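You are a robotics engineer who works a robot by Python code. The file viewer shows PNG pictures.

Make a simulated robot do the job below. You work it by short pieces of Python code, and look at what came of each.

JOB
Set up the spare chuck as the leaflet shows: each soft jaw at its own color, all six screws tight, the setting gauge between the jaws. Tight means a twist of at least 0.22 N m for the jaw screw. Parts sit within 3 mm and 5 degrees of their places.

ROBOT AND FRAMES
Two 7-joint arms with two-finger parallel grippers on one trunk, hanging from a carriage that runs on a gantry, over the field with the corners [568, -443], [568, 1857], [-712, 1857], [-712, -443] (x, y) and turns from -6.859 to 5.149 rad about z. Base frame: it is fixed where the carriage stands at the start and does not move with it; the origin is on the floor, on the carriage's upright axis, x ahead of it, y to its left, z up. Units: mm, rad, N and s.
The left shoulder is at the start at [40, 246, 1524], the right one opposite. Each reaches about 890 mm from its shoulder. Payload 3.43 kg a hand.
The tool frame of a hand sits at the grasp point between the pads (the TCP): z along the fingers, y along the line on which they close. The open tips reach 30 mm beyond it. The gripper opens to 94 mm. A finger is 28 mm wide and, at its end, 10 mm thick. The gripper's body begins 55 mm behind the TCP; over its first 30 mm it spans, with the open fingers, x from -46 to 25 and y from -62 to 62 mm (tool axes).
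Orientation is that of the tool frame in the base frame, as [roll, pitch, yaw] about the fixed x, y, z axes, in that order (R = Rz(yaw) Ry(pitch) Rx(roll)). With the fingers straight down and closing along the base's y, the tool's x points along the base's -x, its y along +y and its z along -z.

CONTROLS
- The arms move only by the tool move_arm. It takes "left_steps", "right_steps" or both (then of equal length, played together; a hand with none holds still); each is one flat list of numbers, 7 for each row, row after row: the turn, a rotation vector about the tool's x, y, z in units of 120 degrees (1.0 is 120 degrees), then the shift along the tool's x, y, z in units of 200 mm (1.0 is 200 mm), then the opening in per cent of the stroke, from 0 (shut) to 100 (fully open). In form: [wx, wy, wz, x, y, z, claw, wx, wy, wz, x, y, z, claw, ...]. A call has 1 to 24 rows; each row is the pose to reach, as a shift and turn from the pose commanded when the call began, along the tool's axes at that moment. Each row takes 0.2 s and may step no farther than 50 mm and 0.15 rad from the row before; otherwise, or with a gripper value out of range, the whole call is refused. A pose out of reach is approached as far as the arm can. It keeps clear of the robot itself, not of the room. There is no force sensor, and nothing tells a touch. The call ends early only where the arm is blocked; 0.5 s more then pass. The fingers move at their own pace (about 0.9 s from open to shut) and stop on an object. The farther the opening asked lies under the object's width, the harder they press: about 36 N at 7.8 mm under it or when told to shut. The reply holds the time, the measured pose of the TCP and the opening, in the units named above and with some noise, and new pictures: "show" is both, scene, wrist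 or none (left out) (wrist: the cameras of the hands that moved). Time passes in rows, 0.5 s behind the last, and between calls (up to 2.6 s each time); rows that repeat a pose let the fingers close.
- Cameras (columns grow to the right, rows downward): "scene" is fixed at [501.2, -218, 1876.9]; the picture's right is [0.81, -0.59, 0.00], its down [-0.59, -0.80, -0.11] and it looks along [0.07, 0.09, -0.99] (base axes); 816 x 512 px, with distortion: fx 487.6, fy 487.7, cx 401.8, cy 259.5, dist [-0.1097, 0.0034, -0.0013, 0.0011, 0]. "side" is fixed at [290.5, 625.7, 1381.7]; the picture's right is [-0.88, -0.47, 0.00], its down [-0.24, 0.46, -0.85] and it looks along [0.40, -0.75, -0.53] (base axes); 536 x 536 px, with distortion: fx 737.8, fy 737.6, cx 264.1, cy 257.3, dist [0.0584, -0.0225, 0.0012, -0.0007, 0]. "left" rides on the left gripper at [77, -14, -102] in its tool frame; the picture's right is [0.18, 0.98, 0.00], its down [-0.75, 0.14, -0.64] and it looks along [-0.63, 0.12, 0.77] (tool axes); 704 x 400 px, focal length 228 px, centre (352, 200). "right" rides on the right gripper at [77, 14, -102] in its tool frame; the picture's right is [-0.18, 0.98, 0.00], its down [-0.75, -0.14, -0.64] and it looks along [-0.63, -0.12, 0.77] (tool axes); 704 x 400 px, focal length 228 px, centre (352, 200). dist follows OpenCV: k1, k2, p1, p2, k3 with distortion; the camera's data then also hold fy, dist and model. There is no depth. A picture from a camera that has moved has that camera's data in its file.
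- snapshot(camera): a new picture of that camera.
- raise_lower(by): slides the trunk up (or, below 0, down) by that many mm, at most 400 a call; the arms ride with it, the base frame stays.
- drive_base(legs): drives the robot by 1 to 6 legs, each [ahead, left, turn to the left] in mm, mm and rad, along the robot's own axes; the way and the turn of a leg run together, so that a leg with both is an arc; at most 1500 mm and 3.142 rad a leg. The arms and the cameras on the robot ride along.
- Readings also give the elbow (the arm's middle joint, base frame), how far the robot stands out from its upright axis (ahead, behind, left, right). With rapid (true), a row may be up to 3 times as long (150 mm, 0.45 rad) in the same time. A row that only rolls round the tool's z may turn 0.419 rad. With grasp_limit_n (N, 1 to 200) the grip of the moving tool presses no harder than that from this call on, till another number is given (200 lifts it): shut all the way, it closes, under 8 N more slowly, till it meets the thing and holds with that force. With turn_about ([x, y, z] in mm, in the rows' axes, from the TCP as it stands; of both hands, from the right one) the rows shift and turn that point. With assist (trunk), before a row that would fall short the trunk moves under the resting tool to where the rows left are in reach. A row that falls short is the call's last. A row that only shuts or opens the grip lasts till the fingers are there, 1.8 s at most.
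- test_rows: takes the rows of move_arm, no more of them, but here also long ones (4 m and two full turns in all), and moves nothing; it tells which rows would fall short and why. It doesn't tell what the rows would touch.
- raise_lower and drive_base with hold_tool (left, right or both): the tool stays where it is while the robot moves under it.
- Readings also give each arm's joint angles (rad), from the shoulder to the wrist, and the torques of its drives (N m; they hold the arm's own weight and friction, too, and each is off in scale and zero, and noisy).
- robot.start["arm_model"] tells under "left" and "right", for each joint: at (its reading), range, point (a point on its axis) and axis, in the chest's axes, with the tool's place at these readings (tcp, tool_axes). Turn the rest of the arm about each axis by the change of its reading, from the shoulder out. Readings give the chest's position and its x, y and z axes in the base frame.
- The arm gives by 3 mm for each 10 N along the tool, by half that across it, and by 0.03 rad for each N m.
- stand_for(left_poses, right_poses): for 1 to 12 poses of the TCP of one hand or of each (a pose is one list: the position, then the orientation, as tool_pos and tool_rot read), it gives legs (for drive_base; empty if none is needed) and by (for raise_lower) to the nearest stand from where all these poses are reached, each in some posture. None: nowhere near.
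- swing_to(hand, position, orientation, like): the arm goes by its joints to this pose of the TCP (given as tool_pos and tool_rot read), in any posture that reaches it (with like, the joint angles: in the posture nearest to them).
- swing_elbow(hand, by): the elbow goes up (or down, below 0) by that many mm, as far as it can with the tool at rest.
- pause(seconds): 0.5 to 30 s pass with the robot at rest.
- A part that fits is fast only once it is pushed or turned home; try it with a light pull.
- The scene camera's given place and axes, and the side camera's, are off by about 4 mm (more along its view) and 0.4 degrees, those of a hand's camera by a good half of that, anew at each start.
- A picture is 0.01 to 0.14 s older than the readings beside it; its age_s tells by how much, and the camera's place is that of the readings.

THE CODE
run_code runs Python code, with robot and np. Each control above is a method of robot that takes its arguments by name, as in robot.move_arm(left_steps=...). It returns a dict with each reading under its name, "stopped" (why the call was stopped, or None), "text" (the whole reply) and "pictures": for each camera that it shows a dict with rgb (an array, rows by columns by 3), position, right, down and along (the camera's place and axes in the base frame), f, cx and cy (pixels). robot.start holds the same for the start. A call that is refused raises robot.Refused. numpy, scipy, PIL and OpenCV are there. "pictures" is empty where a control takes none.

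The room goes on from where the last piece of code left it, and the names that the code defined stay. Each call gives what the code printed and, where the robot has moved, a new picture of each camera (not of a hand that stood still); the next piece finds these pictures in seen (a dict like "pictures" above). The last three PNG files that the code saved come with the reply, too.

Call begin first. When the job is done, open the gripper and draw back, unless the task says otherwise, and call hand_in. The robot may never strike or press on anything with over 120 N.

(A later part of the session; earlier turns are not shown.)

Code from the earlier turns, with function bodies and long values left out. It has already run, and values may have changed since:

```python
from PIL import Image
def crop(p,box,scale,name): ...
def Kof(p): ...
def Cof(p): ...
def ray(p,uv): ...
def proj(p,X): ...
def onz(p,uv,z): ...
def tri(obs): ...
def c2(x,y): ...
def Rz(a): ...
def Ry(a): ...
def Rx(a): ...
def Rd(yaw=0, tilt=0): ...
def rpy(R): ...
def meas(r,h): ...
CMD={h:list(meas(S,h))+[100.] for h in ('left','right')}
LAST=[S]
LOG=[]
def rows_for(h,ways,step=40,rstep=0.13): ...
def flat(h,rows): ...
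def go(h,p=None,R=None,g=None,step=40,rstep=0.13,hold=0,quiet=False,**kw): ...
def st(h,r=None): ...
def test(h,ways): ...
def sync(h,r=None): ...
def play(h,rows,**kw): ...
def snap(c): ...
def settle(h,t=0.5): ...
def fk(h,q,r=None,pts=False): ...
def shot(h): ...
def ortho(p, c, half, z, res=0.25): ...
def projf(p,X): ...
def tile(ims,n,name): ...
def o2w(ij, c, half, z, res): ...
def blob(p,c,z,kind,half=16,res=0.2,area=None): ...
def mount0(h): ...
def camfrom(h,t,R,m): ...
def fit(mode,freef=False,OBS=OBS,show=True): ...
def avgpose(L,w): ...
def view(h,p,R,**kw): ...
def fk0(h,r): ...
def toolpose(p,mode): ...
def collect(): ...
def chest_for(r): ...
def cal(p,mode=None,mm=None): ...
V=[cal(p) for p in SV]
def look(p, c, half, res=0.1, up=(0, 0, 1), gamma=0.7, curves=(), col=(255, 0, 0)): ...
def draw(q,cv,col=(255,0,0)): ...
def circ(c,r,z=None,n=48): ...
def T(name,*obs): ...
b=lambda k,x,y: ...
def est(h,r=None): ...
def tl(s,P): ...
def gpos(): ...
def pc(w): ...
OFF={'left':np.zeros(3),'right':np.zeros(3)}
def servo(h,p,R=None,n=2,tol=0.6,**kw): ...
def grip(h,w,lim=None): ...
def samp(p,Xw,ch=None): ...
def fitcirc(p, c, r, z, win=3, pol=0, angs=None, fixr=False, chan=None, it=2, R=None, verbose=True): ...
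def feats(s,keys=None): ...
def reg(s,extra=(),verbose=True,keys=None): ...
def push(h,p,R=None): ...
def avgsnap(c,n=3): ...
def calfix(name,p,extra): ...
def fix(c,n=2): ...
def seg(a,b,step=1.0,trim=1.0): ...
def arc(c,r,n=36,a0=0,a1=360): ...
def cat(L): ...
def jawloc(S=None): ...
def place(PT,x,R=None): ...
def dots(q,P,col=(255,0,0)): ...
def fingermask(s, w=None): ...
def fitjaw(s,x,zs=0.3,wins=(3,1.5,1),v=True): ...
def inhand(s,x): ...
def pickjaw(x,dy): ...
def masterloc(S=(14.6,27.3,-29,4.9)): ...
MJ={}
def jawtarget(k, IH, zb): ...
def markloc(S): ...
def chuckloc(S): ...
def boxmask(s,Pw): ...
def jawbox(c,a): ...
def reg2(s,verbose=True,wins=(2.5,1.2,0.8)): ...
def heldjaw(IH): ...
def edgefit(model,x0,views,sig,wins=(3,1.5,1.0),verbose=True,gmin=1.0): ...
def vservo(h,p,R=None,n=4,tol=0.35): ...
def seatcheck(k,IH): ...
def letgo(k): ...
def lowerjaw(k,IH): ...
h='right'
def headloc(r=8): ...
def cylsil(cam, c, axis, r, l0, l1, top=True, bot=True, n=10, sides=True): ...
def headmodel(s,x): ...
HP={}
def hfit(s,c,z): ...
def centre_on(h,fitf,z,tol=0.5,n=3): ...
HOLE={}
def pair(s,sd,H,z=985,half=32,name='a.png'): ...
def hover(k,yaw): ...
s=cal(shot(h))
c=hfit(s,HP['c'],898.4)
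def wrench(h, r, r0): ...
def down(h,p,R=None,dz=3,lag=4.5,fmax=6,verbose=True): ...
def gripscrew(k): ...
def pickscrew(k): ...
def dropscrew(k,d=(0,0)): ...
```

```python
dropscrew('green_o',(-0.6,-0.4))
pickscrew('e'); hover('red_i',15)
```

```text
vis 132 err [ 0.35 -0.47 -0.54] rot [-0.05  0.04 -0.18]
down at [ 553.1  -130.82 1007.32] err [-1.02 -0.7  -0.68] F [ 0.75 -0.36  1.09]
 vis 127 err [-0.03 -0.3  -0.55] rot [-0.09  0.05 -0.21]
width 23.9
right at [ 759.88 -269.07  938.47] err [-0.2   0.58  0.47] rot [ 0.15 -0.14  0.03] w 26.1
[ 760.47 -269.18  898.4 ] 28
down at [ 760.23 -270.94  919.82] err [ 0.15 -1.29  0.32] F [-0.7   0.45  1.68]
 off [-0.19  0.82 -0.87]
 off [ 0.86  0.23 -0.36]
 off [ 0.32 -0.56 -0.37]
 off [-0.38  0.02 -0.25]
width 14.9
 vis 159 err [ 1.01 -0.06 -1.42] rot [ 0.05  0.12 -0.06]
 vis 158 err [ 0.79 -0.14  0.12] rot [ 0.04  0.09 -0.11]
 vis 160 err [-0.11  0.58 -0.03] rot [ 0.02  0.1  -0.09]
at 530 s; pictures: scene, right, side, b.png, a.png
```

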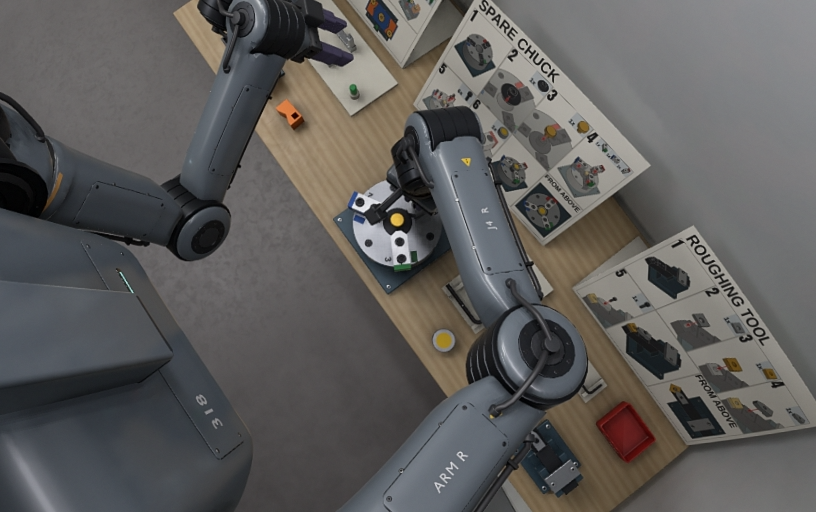

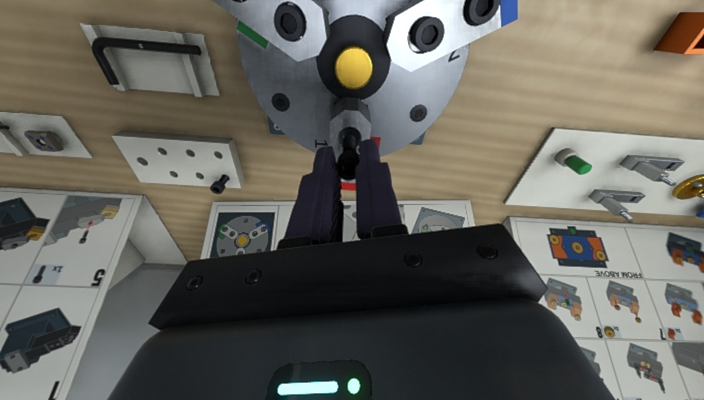

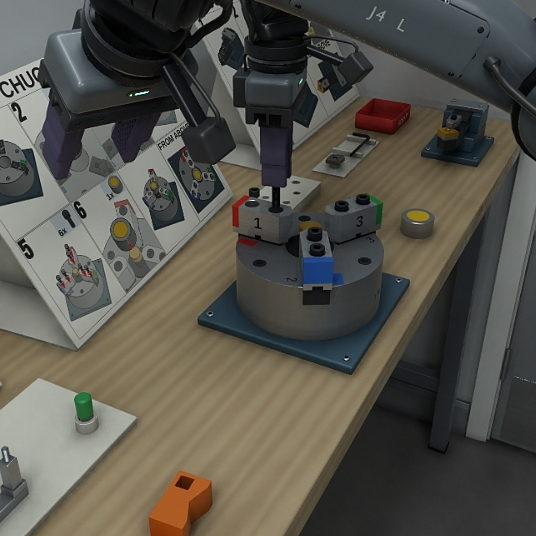

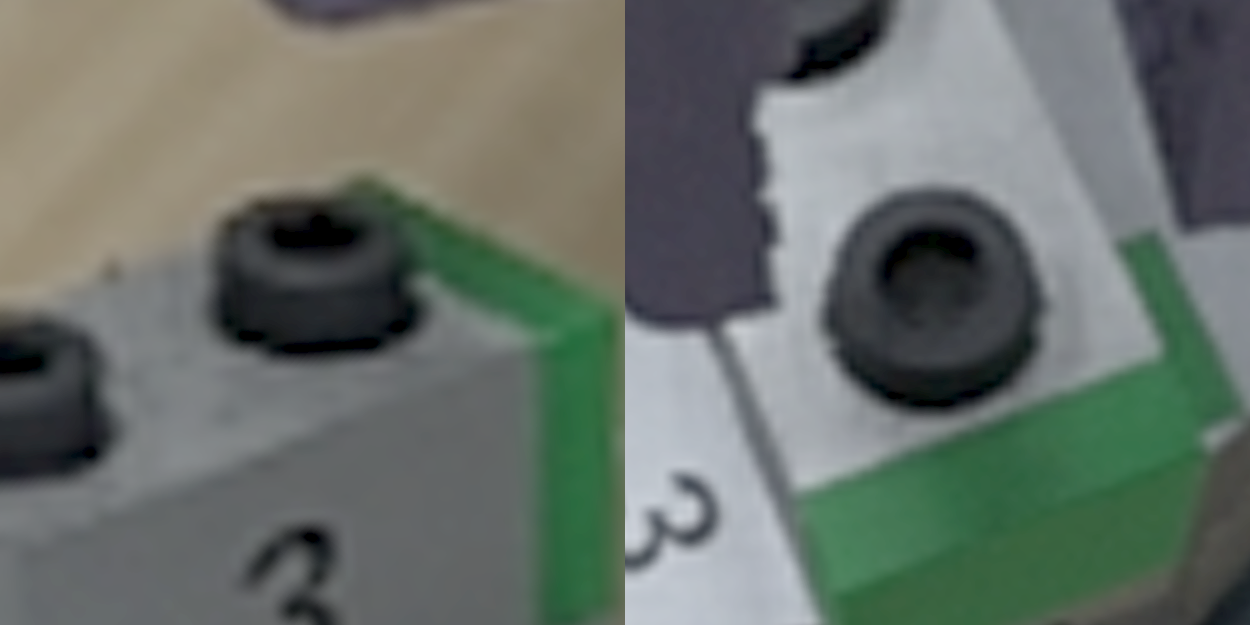

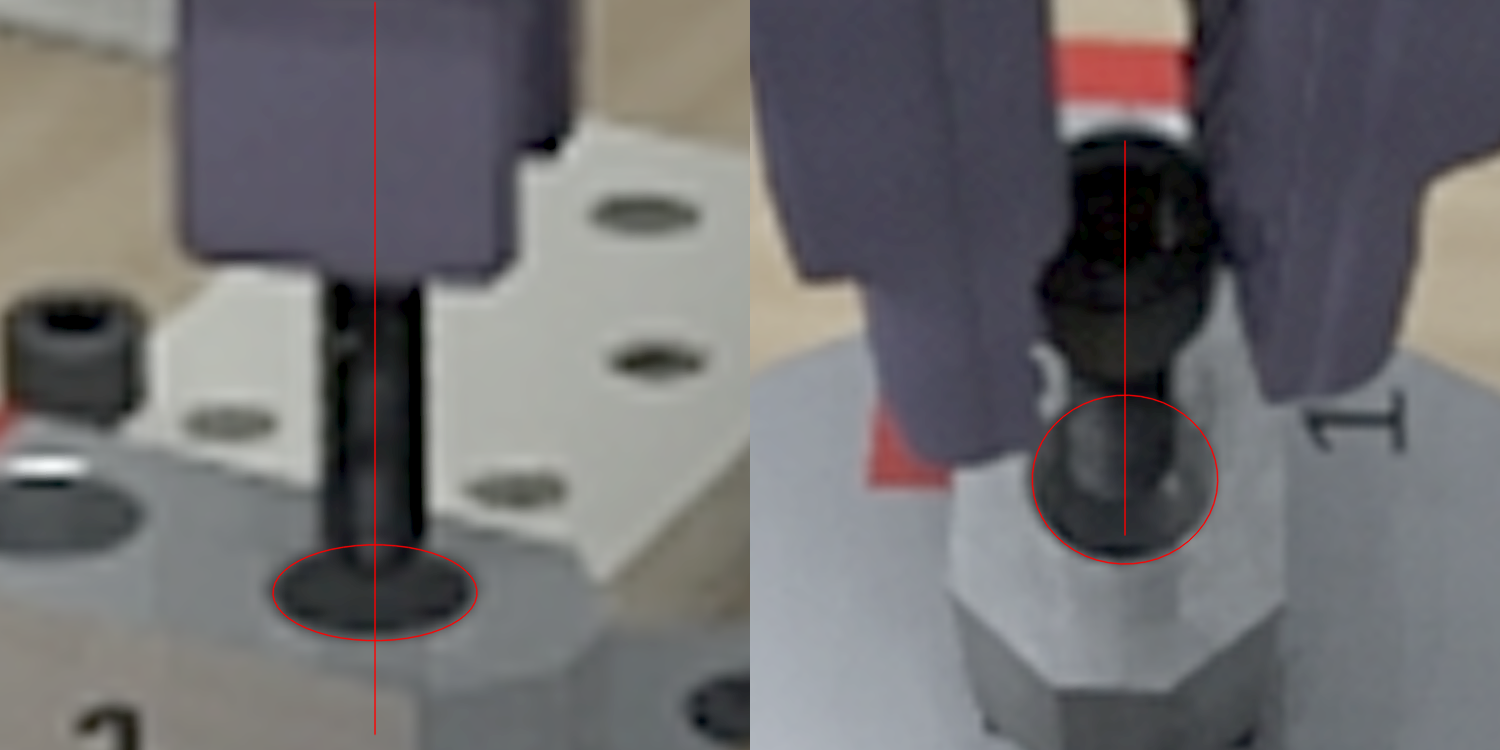

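```python
dropscrew('red_i',(0.1,0.25))
pickscrew('d'); hover('red_o',15)
```

```text
vis 157 err [-0.45  0.66 -0.99] rot [ 0.02  0.08 -0.12]
 vis 154 err [-0.39  0.64 -0.04] rot [-0.01  0.09 -0.1 ]
 vis 159 err [0.33 0.04 0.74] rot [-0.    0.1  -0.06]
down at [ 638.27  -63.58 1009.24] err [-0.1  -0.73  1.24] F [0.44 0.05 0.83]
 vis 152 err [ 0.34 -0.48  1.18] rot [-0.01  0.1  -0.04]
 vis 149 err [ 0.25 -0.49  0.11] rot [-0.    0.11 -0.04]
 vis 148 err [-0.65  0.08 -0.04] rot [-0.01  0.11 -0.06]
 vis 145 err [-0.12  0.93 -0.17] rot [ 0.04  0.11 -0.04]
width 24.0
right at [ 759.55 -233.02  938.43] err [-0.57  1.04  0.43] rot [-0.17  0.05  0.11] w 25.9
[ 760.05 -233.25  898.4 ] 29
down at [ 759.4  -232.99  920.69] err [-0.73  1.07  1.19] F [-0.65  0.36  1.66]
 off [ 1.35 -0.48 -1.51]
 off [ 0.24 -0.74 -0.59]
 off [-0.06  0.63  0.36]
 off [-0.51 -0.12 -0.83]
width 14.8
 vis 160 err [-0.56  1.17 -1.11] rot [-0.34 -0.04 -0.1 ]
 vis 167 err [ 0.31  0.44 -0.22] rot [-0.28 -0.02 -0.13]
at 566 s; pictures: scene, right, side, b.png, a.png
```

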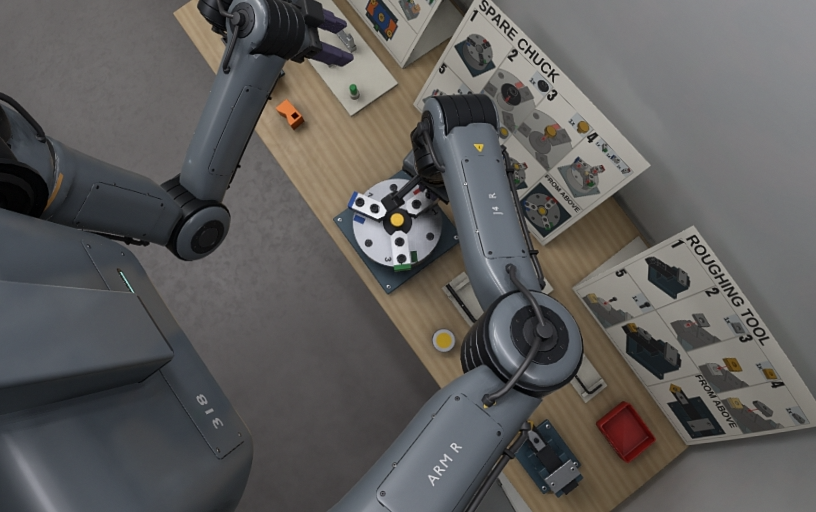

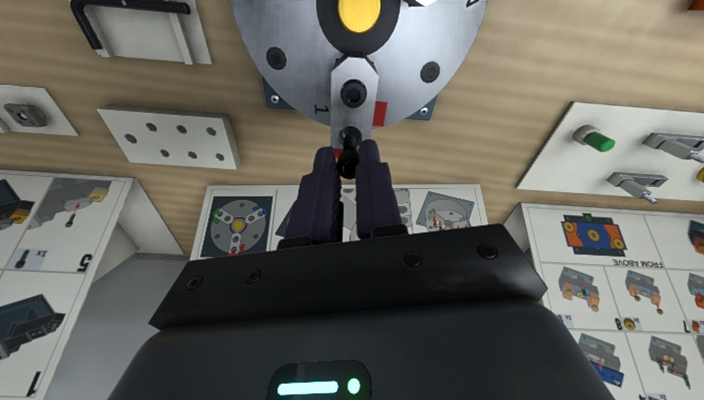

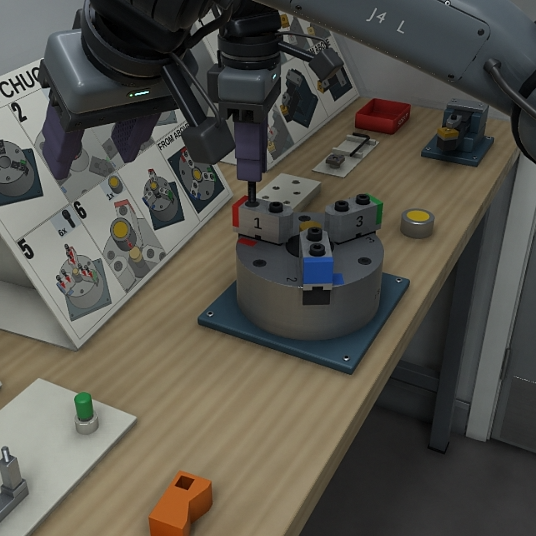

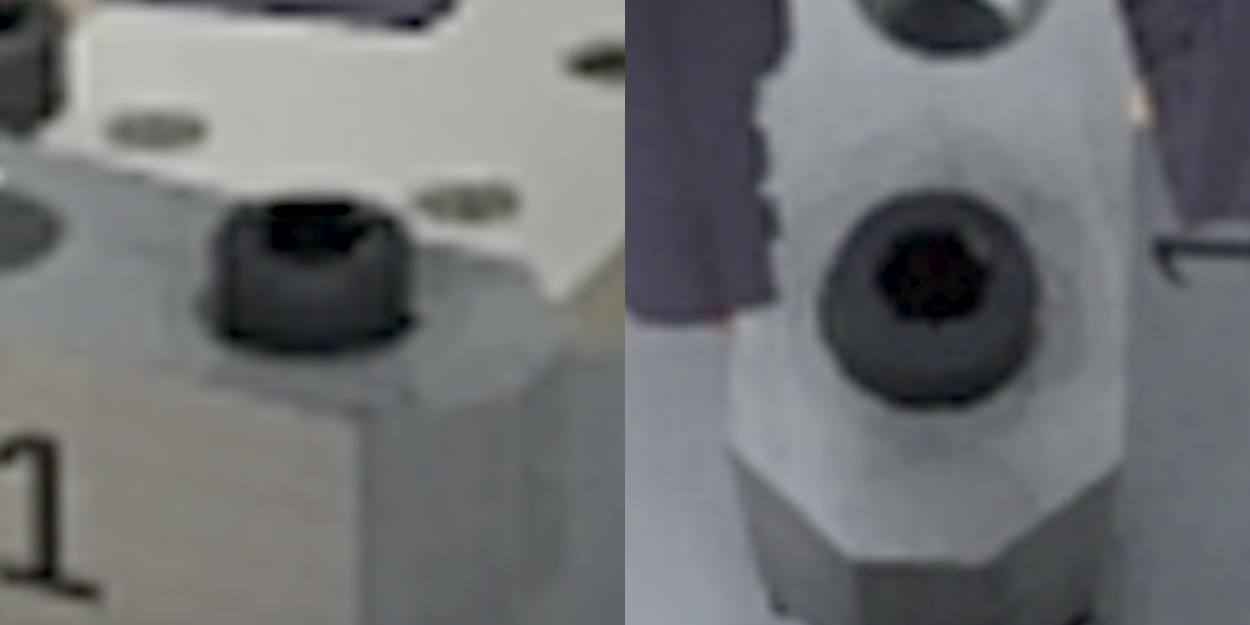

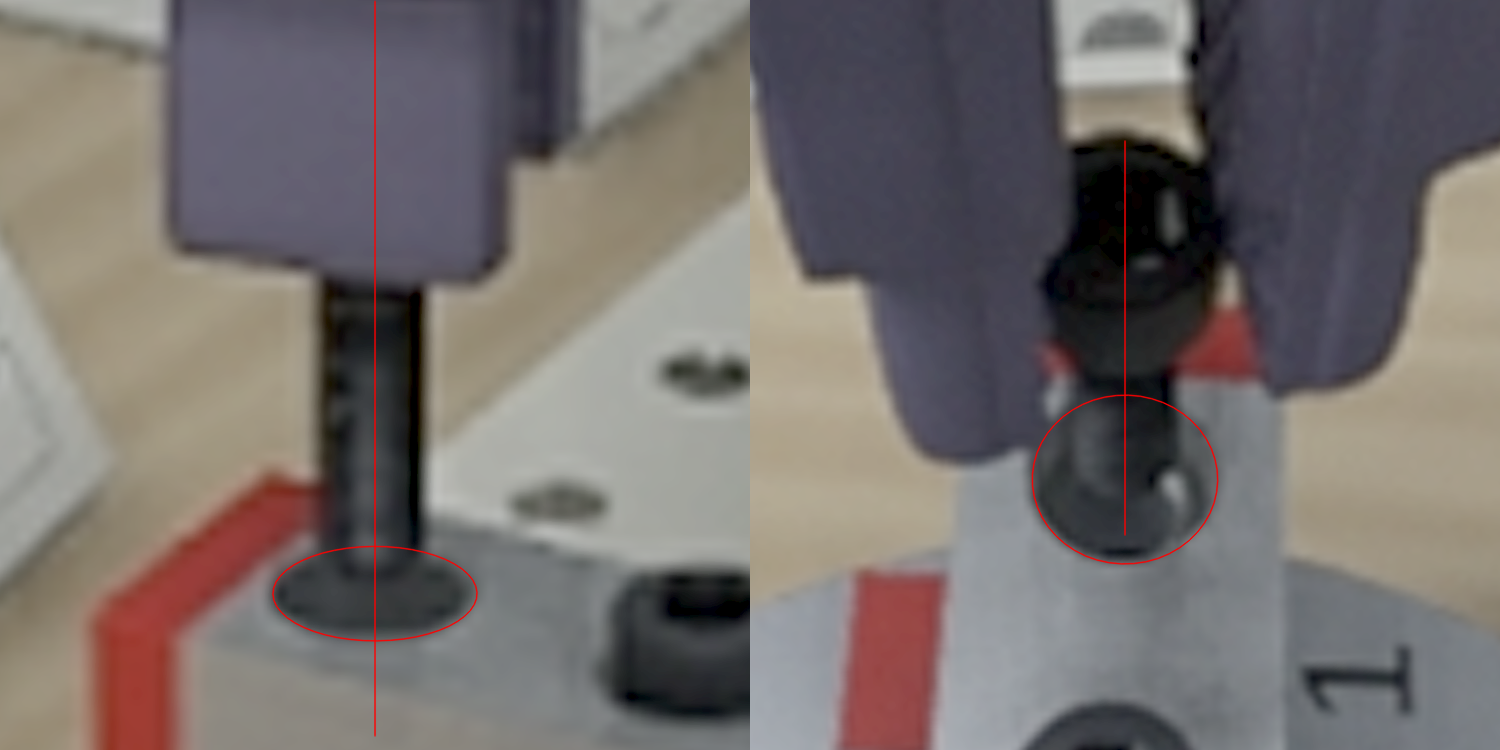

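```python
dropscrew('red_o',(0.4,0.35))
H=HOLE['blue_i']
go(h,[H[0],H[1],1045],Rd(120),quiet=True,g=pc(28))
s=vservo(h,[H[0],H[1],1022],tol=0.5,n=2)
assert down(h,[H[0],H[1],1007],dz=3)
s=vservo(h,[H[0],H[1],1006.5],tol=0.35,n=3)
s0=s
grip(h,0,lim=8)
s=vservo(h,[H[0],H[1],1005.5],tol=0.35,n=2)
grip(h,26)
go(h,CMD[h][0]+[0,0,35],step=15,quiet=True)
s=reg2(cal(shot(h)),verbose=False); sd=fix('side',2)
tile([look(v,H,25,0.08,gamma=0.6)['rgb'] for v in (s0,sd,s)],3,'a.png')
```

```text
vis 161 err [ 0.33  0.23 -0.66] rot [-0.29 -0.   -0.1 ]
down at [ 671.99  -62.87 1007.87] err [ 1.32 -0.1  -0.13] F [-0.61 -0.63  2.09]
 vis 159 err [ 0.68 -0.03 -0.85] rot [-0.3   0.05 -0.09]
 vis 161 err [ 0.61 -0.11  0.76] rot [-0.25 -0.05 -0.12]
 vis 163 err [-0.18  0.43  0.61] rot [-0.28 -0.07 -0.14]
 vis 161 err [ 0.01  0.22 -0.53] rot [-0.28 -0.06 -0.11]
width 24.1
 vis 137 err [-0.12  1.92 -0.07] rot [-0.35  0.04  0.03]
 vis 133 err [0.2  0.45 0.19] rot [-0.37  0.02  0.05]
down at [ 571.66  -24.65 1006.61] err [ 0.87 -0.57 -0.39] F [0.94 0.18 0.42]
 vis 121 err [ 0.1  -1.04 -0.34] rot [-0.31  0.04  0.02]
 vis 119 err [ 0.14 -1.06 -0.31] rot [-0.31  0.03  0.03]
 vis 118 err [-0.69 -0.34 -0.42] rot [-0.35  0.04  0.02]
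 vis 117 err [ 0.61 -0.09  0.54] rot [-0.34  0.    0.05]
width 15.5
 vis 128 err [ 0.33 -0.32  1.2 ] rot [-0.4  -0.09  0.05]
 vis 129 err [ 0.44 -0.06  0.  ] rot [-0.46  0.    0.06]
 vis 122 err [0.42 0.02 0.01] rot [-0.55 -0.03  0.03]
width 26.3
at 599 s; pictures: scene, right, side, b.png, a.png
```

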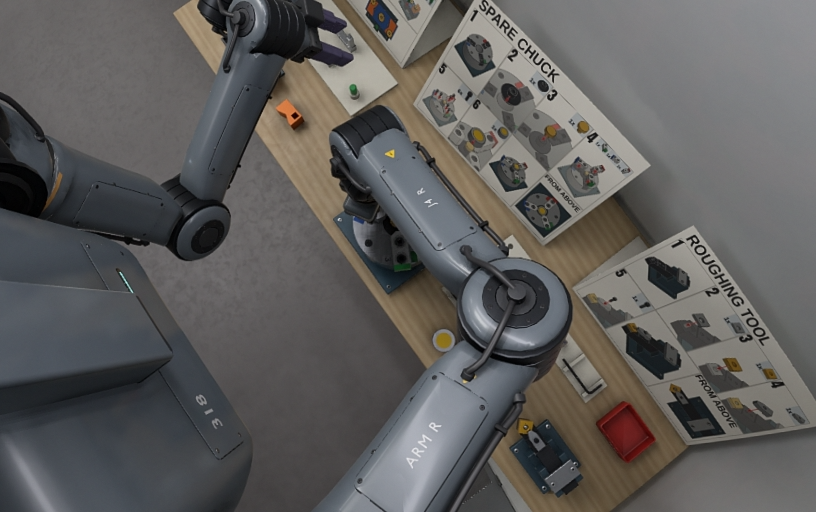

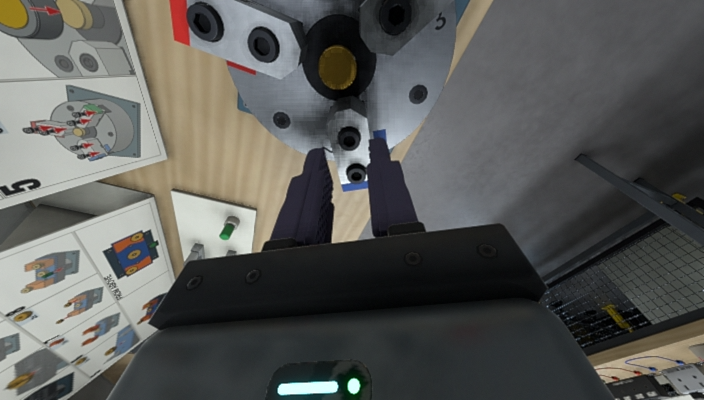

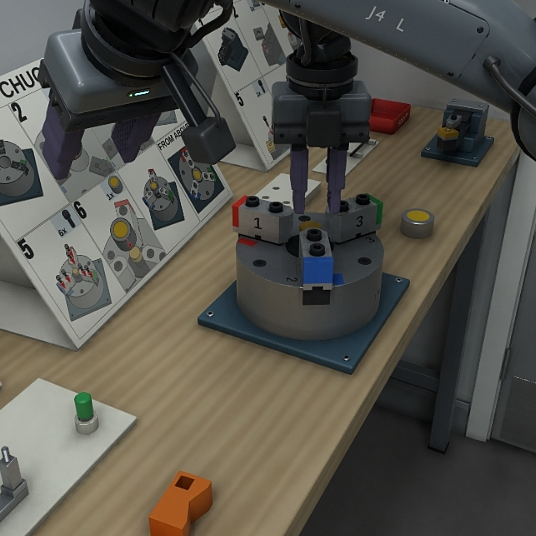

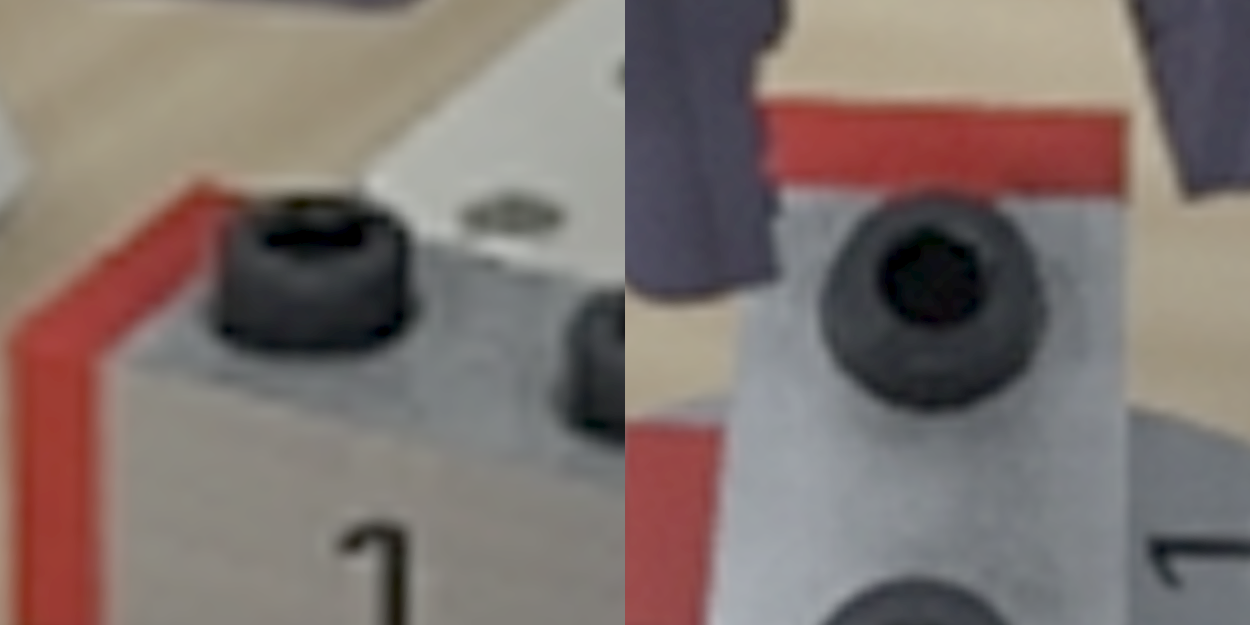

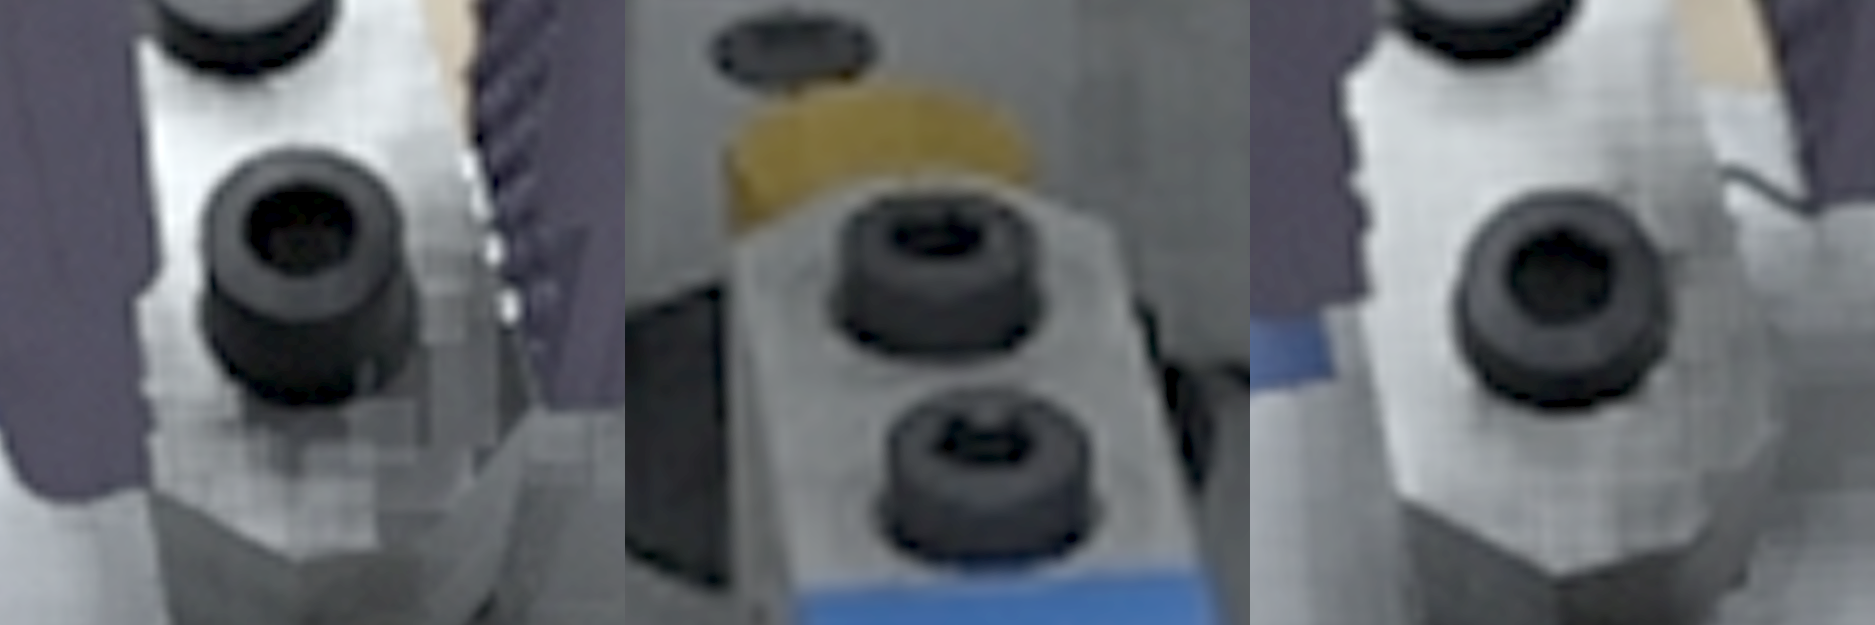

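```python
SOCK={}
go(h,g=100,quiet=True)
for k,yaw,off in (('blue',100,48),('red',20,48),('green',60,48)):
    c=MJ[k][:2]+off*np.array([np.cos(np.radians(yaw)),np.sin(np.radians(yaw))])
    go(h,[*c,1030],Rd(yaw),quiet=True); go(h,[*c,1019],quiet=True)
    s=cal(shot(h)); s['rgb']=np.mean([s['rgb']]+[snap(h)['rgb'] for i in range(3)],0).round().astype(np.uint8); SOCK[k]=reg2(s)
    go(h,[*c,1030],quiet=True)
def sockimg(s,H,z=980.3,half=11,res=0.05):
    im=ortho(s,H,half,z,res).astype(float); n=im.shape[0]; g=im.mean(-1); c=g[n//2-140:n//2+140,n//2-140:n//2+140]
    lo,hi=np.percentile(c,2),np.percentile(c,80); return np.clip((im-lo)/(hi-lo+1)*200,0,255).astype(np.uint8)
tile([sockimg(SOCK[k.split('_')[0]],HOLE[k]) for k in ('red_o','blue_o','green_o','red_i','blue_i','green_i')],3,'a.png')
```

```text
fit [ 0.81 -1.21 -0.55 -0.02 -0.01 -0.  ] n 159 of 360 inl 147
fit [-0.24 -0.12 -0.26  0.    0.01 -0.02] n 135 of 360 inl 129
fit [-0.28  0.37 -1.09  0.03  0.01  0.03] n 232 of 360 inl 222
at 610 s; pictures: scene, right, side, a.png
```

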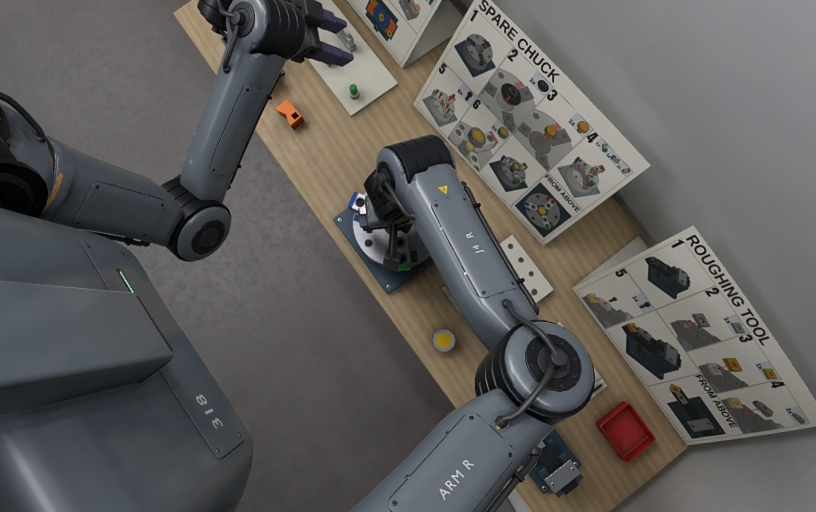

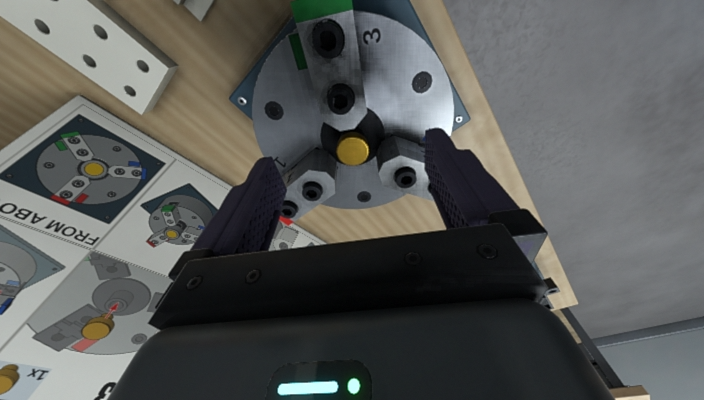

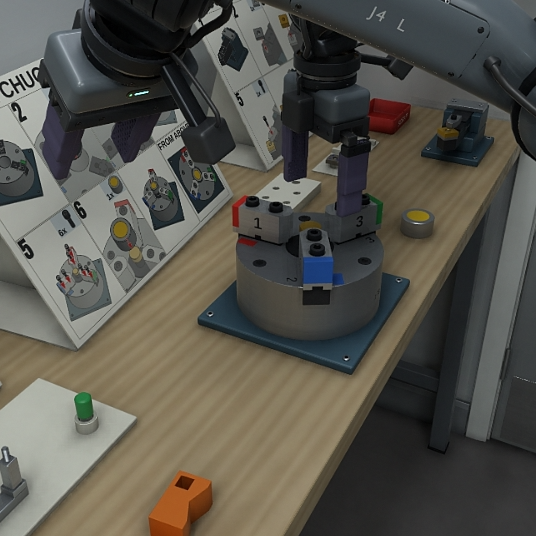

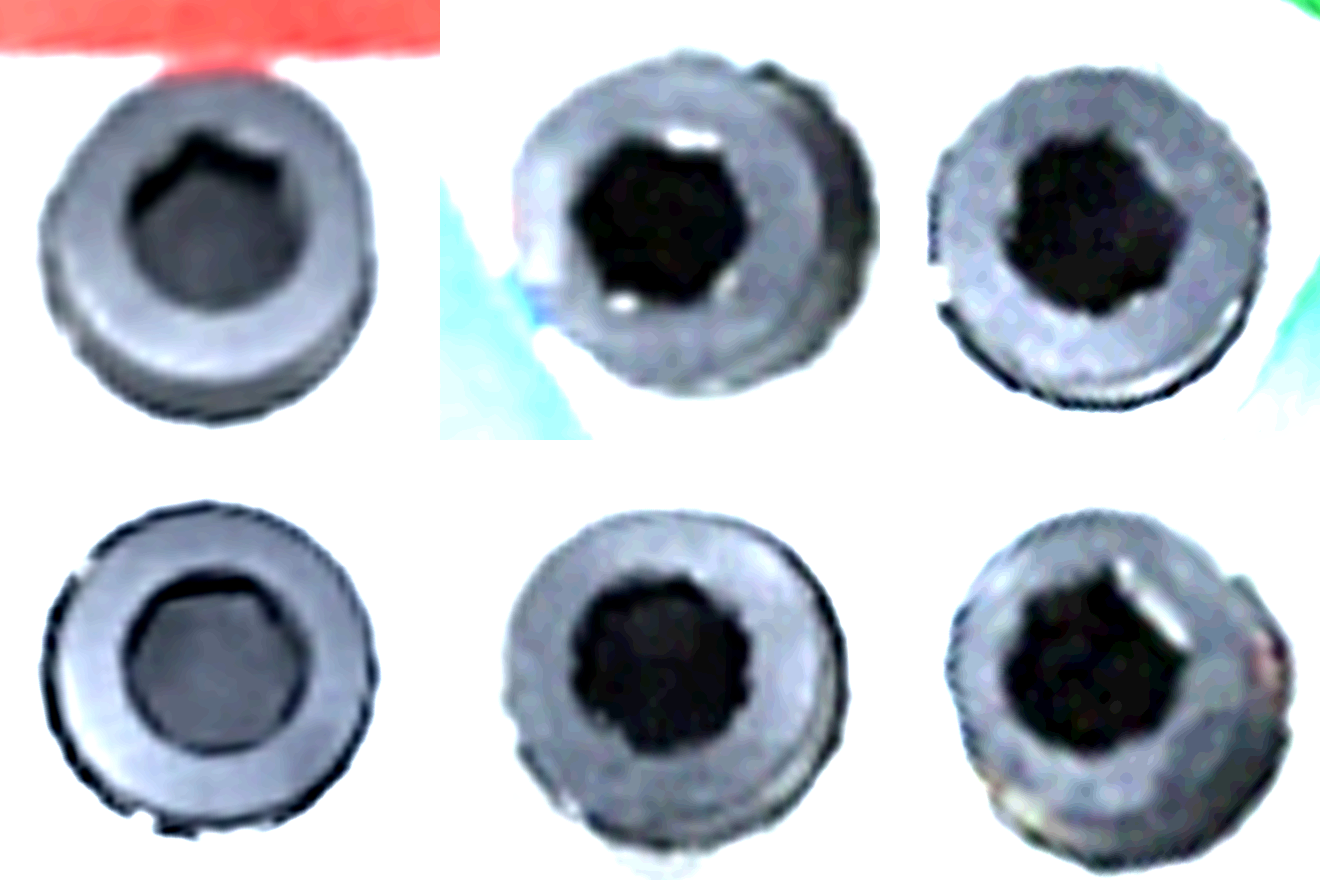

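```python
go(h,[600,-150,1040],Rd(75),quiet=True)
go(h,[606,-260,1000],Rd(90),quiet=True)
try:
    r=robot.swing_to(hand='left',position=[680,170,1060],orientation=list(rpy(Rd(0,10))),like=[0.17,0.0,-0.13,1.5,0.1,-1.55,0.1]); LAST[0]=r
    CMD['left']=[np.array([680,170,1060.]),Rd(0,10),CMD['left'][2]]; OFF['left']=np.zeros(3); st('left')
except robot.Refused as e: print(e)
```

```text
left t 615.3 pos [ 681.3  170.5 1059.3] err [ 1.3  0.5 -0.7] rerr(deg) [ 0.15 -0.03 -0.01] w 50.0 q [-0.   -0.02  0.1   1.79 -0.01 -1.61 -0.09]
at 615 s; pictures: scene, right, left, side
```

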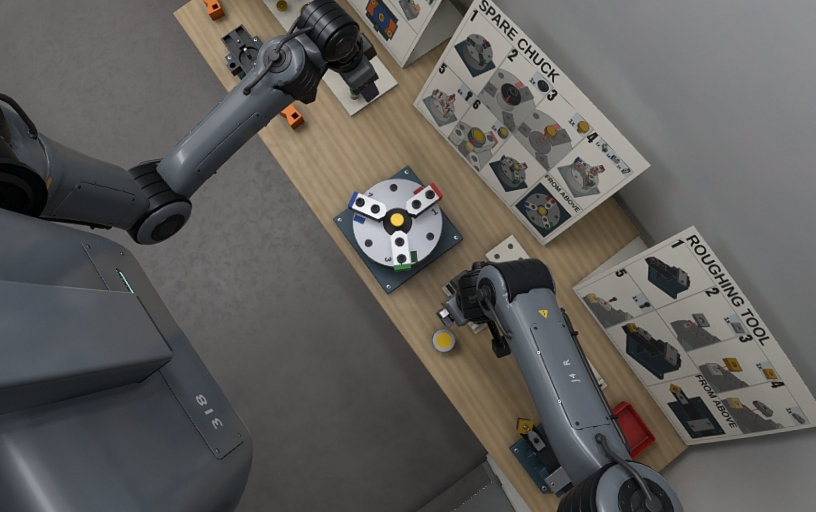

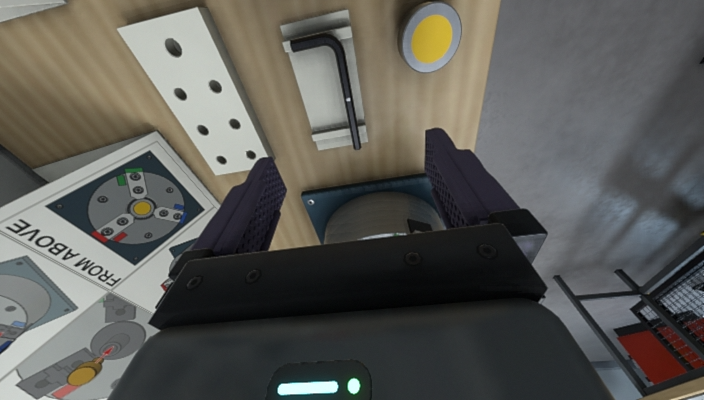

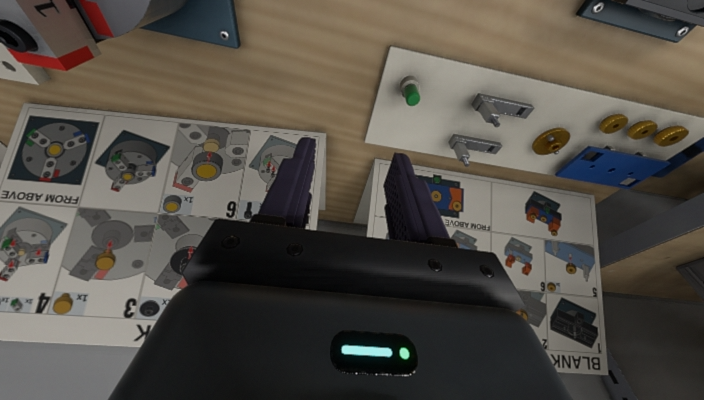

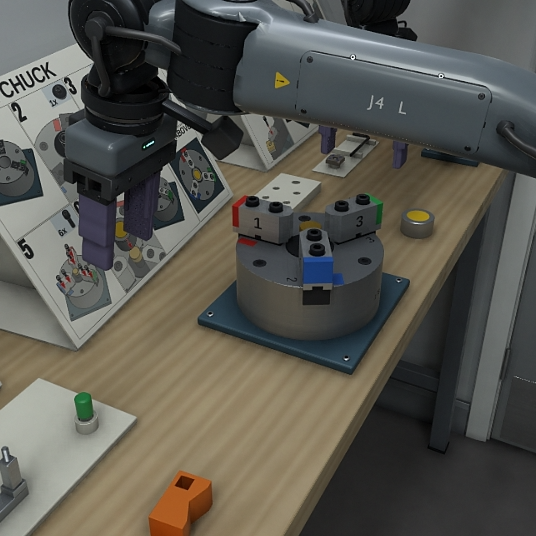

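```python
KV=[]
servo(h,[606,-245,945],Rd(90)); KV.append(fingermask(cal(shot(h))))
servo(h,[650,-275,945],Rd(0)); KV.append(fingermask(cal(shot(h))))
def keyloc(L=103.,Ls=39.,w=4.6):
    # origin at the corner of the centre lines; long arm along +x, short arm along -y
    return cat([seg((14,w,0),(L,w,0),40),seg((14,-w,0),(L,-w,0),40),seg((w,-14,0),(w,-Ls,0),14),seg((-w,-14,0),(-w,-Ls,0),14),seg((L,-3.5,0),(L,3.5,0),5,0.1),seg((-3.5,-Ls,0),(3.5,-Ls,0),5,0.1)])
xk=edgefit(lambda x:place(keyloc(*x[4:]),x),[606.3,-322,866,90,103,39,4.6],KV+[fingermask(V[1]),fingermask(V[3])],[3,3,3,3,3,3,1])
KEY0=xk.copy()
tile([dots(look(v,(618,-272,866),62,0.16),place(keyloc(*xk[4:]),xk)[0])['rgb'] for v in KV],2,'a.png')
servo(h,[606,-259,960],Rd(90))
RG=Rd(270,-45)
test('right',[([606,-259,1060],Rd(90)),([630,-150,1090],Rd(90,45)),([630,-100,1090],Rd(90,45)@Rz(-90)),([630,-100,1090],Rd(90,45)@Rz(-179)),([640,0,1070],RG)])
test('right',[([606,-259,1060],Rd(90)),([630,-150,1090],Rd(90,45)),([630,-100,1090],Rd(90,45)@Rz(90)),([630,-100,1090],Rd(90,45)@Rz(179)),([640,0,1070],RG)])
RL=np.stack([-RG[:,1],np.cross(-RG[:,0],-RG[:,1]),-RG[:,0]],1); print(RG,RL)
test('left',[([640,120,1140],RL),([640,55,1090],RL)])
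```

```text
right at [ 606.3  -244.69  944.73] err [ 0.3   0.31 -0.27] rot [-0.15  0.19  0.03] w 93.3
right at [ 649.96 -274.36  945.71] err [-0.04  0.64  0.71] rot [-0.13  0.04  0.06] w 93.3
fit [ 606.05 -322.72  865.95   89.88  104.67   40.4     4.16] n 456 of 472 inl 378
right at [ 605.81 -259.19  960.58] err [-0.19 -0.19  0.58] rot [0.19 0.08 0.22] w 93.3
right hand would fall short: row 5 (row 5: the arm would meet the robot's body; short by 3.0 mm and 0.175 rad; another posture of the arm reaches the last pose; with assist the robot looks for a place from which the rows are in reach)
right hand would fall short: row 4, 5 (row 4: joint 5, 7 at its end (1 is at the shoulder); short by 2.0 mm and 0.436 rad; another posture of the arm reaches the last pose; with assist the robot looks for a place from which the rows are in reach)
[[ 0.    1.    0.  ]
 [ 0.71 -0.    0.71]
 [ 0.71  0.   -0.71]] [[-1.    0.   -0.  ]
 [ 0.    0.71 -0.71]
 [-0.   -0.71 -0.71]]
left hand would fall short: row 1, 2 (row 1: the arm would meet the robot's body; short by 59.0 mm and 0.471 rad; another posture of the arm reaches the last pose; with assist the robot looks for a place from which the rows are in reach)
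at 624 s; pictures: scene, right, side, a.png
```

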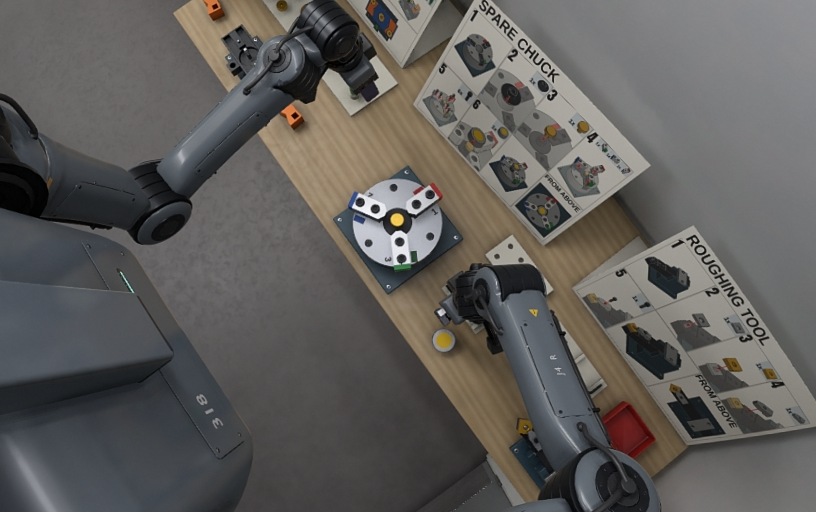

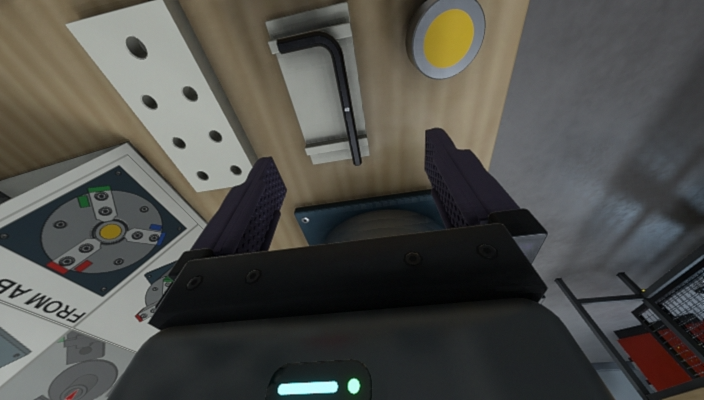

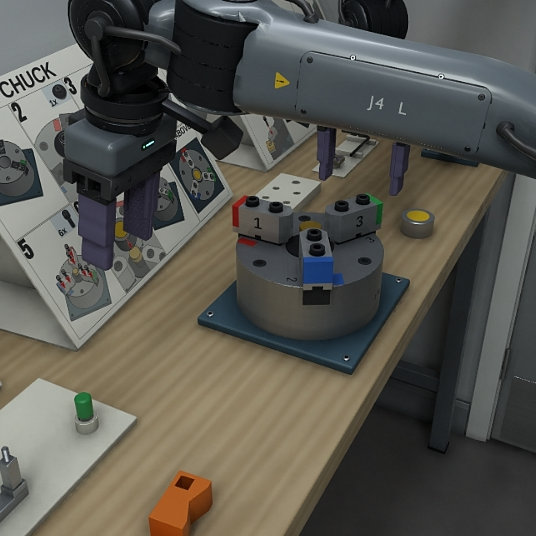

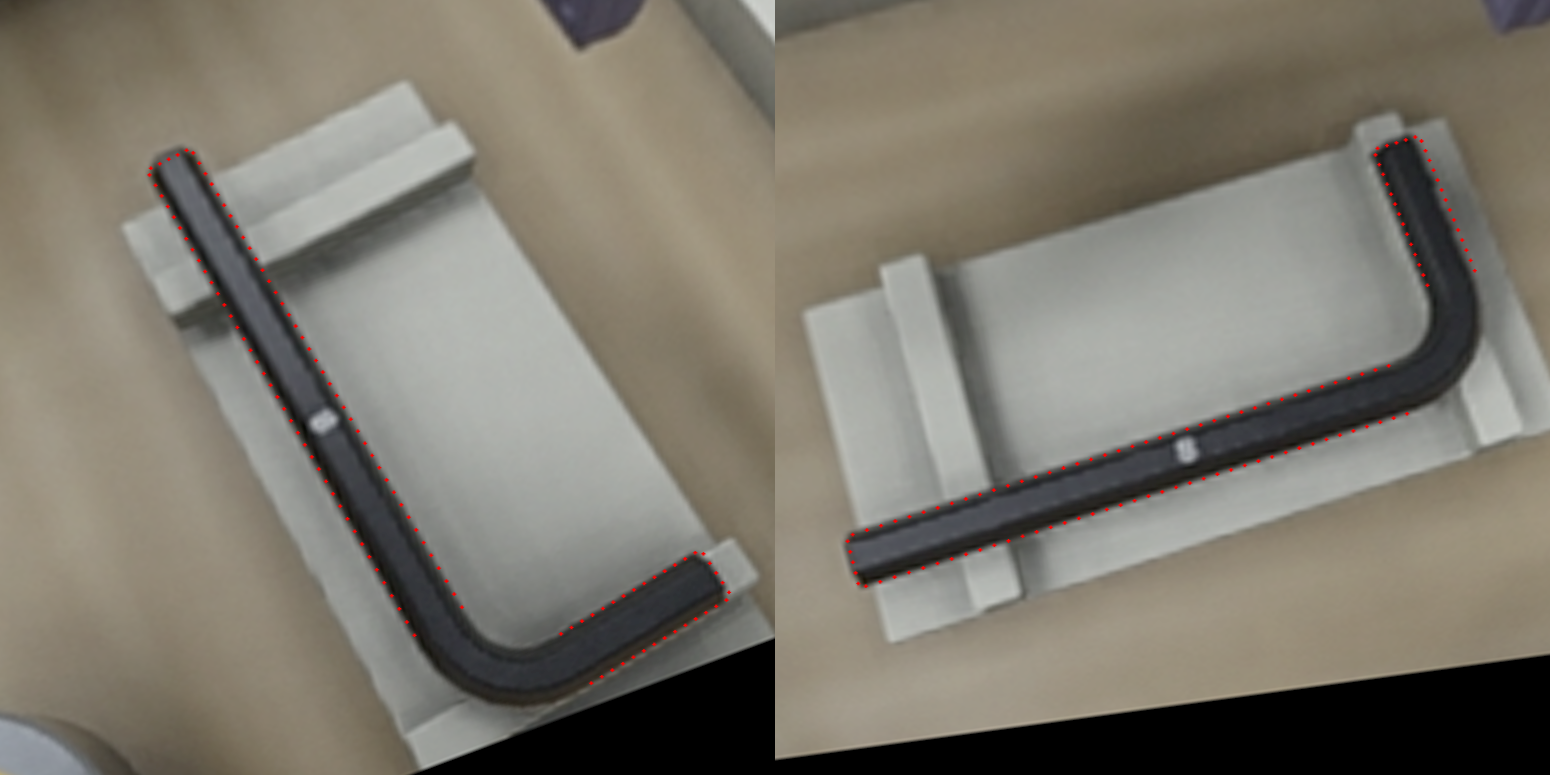

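```python
r=robot.raise_lower(by=80); LAST[0]=r; T80=r['t']; r=settle('left',1.0); print(r['text'])
for hh in ('left','right'): CMD[hh][0]=CMD[hh][0]+[0,0,80]
CZ=[1620.1]
_cf=chest_for
def chest_for(r):
    if r['t']>=T80-0.01: return {'chest axes':Rz(-0.126).T.tolist(),'chest position':[219.4,-110.35,CZ[0]]}
    return _cf(r)
st('left');st('right')
def tst(h,ways):
    rows=[(np.array(p,float),R,CMD[h][2]) for p,R in ways]
    return robot.test_rows(**{h+'_steps':flat(h,rows)})['text']
def handover(pk,phi,dip):
    RG=Rd(phi+180,-(90-dip)); RL=np.stack([-RG[:,1],np.cross(-RG[:,0],-RG[:,1]),-RG[:,0]],1)
    pk=np.array(pk,float)  # grasp point on the key axis of the giver
    return pk-RG[:,2]*21,RG,pk+RG[:,0]*53,RL
for pk in ([640,0,1070],[680,20,1070]):
  for phi,dip in ((90,0),(70,0),(50,0),(70,15),(90,20),(110,20)):
    pR,RG,pL,RL=handover(pk,phi,dip)
    a=tst('right',[([606,-259,1080],Rd(90)),([630,-150,1110],Rd(90,45)),([630,-130,1110],Rd(90,50)@Rz(-90)),([630,-130,1110],Rd(phi,60)@Rz(-179)),(pR,RG)])
    b=tst('left',[(pL-RL[:,2]*55+[0,60,0],RL),(pL-RL[:,2]*55,RL),(pL,RL)])
    print(pk,phi,dip,'|R',a[:130],'|L',b[:130])
```

```text
t: 626.5
left_tool_pos: [679.9, 169.2, 1141.1]
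left_tool_rot: [3.141, 0.175, 3.139]
left_gripper_width: 50.0
left_joint angles: [-0.005, -0.017, 0.103, 1.794, 0.007, -1.613, -0.106]
left_joint torques: [11.01, 2.85, -0.24, 9.5, -0.18, -0.02, -0.03]
left_elbow: [287.7, 136.1, 1280.4]
right_tool_pos: [605.7, -260.4, 1039.0]
right_tool_rot: [3.139, 0.004, -1.571]
right_gripper_width: 93.3
right_joint angles: [1.141, 0.461, -2.011, 1.525, -0.915, -0.353, 1.03]
right_joint torques: [20.46, 0.66, 7.31, 4.15, -0.24, 0.29, -0.05]
right_elbow: [537.8, -483.0, 1470.8]
trunk travel left (down, up): [-773.0, 8.0]
robot x, y, heading: [220.2, -110.6, -0.004]
stands out: [495.0, 94.0, 330.0, 453.0]
chest position: [219.0, -111.1, 1619.1]
chest axes: [[1.0, -0.0022, 0.0], [0.0022, 1.0, 0.0], [0.0, 0.0, 1.0]]
left t 626.5 pos [ 679.9  169.2 1141.1] err [-0.1 -0.8  1.1] rerr(deg) [ 0.03 -0.03 -0.14] w 50.0 q [-0.01 -0.02  0.1   1.79  0.01 -1.61 -0.11]
right t 626.5 pos [ 605.7 -260.4 1039. ] err [-0.77 -0.87 -0.46] rerr(deg) [ 0.23  0.15 -0.01] w 93.3 q [ 1.14  0.46 -2.01  1.52 -0.92 -0.35  1.03]
[640, 0, 1070] 90 0 |R right hand would fall short: row 5 (row 5: joint 2, 3 at its end (1 is at the shoulder); short by 53.0 mm and 2.793 rad; another p |L every row is in reach
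[640, 0, 1070] 70 0 |R every row is in reach |L left hand would fall short: row 1, 2, 3 (row 1: the arm would meet the robot's body; short by 60.0 mm and 0.175 rad; another postu
[640, 0, 1070] 50 0 |R every row is in reach |L left hand would fall short: row 1, 2 (row 1: the arm would meet the robot's body; short by 14.0 mm and 0.07 rad; another posture o
[640, 0, 1070] 70 15 |R every row is in reach |L left hand would fall short: row 1, 2, 3 (row 1: the arm would meet the robot's body; short by 58.0 mm and 0.297 rad; another postu
[640, 0, 1070] 90 20 |R right hand would fall short: row 5 (row 5: joint 4 at its end (1 is at the shoulder); short by 5.0 mm and 0.279 rad; another postu |L left hand would fall short: row 1, 2, 3 (row 1: the arm would meet the robot's body; short by 48.0 mm and 0.209 rad; another postu
[640, 0, 1070] 110 20 |R right hand would fall short: row 5 (row 5: joint 7 at its end (1 is at the shoulder); short by 12.0 mm and 0.017 rad; another post |L left hand would fall short: row 1, 2, 3 (row 1: the arm would meet the robot's body; short by 42.0 mm and 0.209 rad; another postu
[680, 20, 1070] 90 0 |R right hand would fall short: row 5 (row 5: the arm would meet the robot's body; short by 62.0 mm and 2.705 rad; the last pose is i |L every row is in reach
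[680, 20, 1070] 70 0 |R every row is in reach |L left hand would fall short: row 1, 2, 3 (row 1: the arm would meet the robot's body; short by 46.0 mm and 0.175 rad; another postu
[680, 20, 1070] 50 0 |R every row is in reach |L every row is in reach
[680, 20, 1070] 70 15 |R every row is in reach |L left hand would fall short: row 1, 2 (row 1: the arm would meet the robot's body; short by 17.0 mm and 0.105 rad; another posture 
[680, 20, 1070] 90 20 |R right hand would fall short: row 5 (row 5: the arm would meet the robot's body; short by 42.0 mm and 1.833 rad; another posture of |L left hand would fall short: row 1, 2, 3 (row 1: the arm would meet the robot's body; short by 33.0 mm and 0.209 rad; another postu
[680, 20, 1070] 110 20 |R right hand would fall short: row 5 (row 5: joint 7 at its end (1 is at the shoulder); short by 55.0 mm and 0.087 rad; the last pos |L left hand would fall short: row 1, 2, 3 (row 1: the arm would meet the robot's body; short by 23.0 mm and 0.175 rad; another postu
at 626 s; pictures: scene, right, left, side
```

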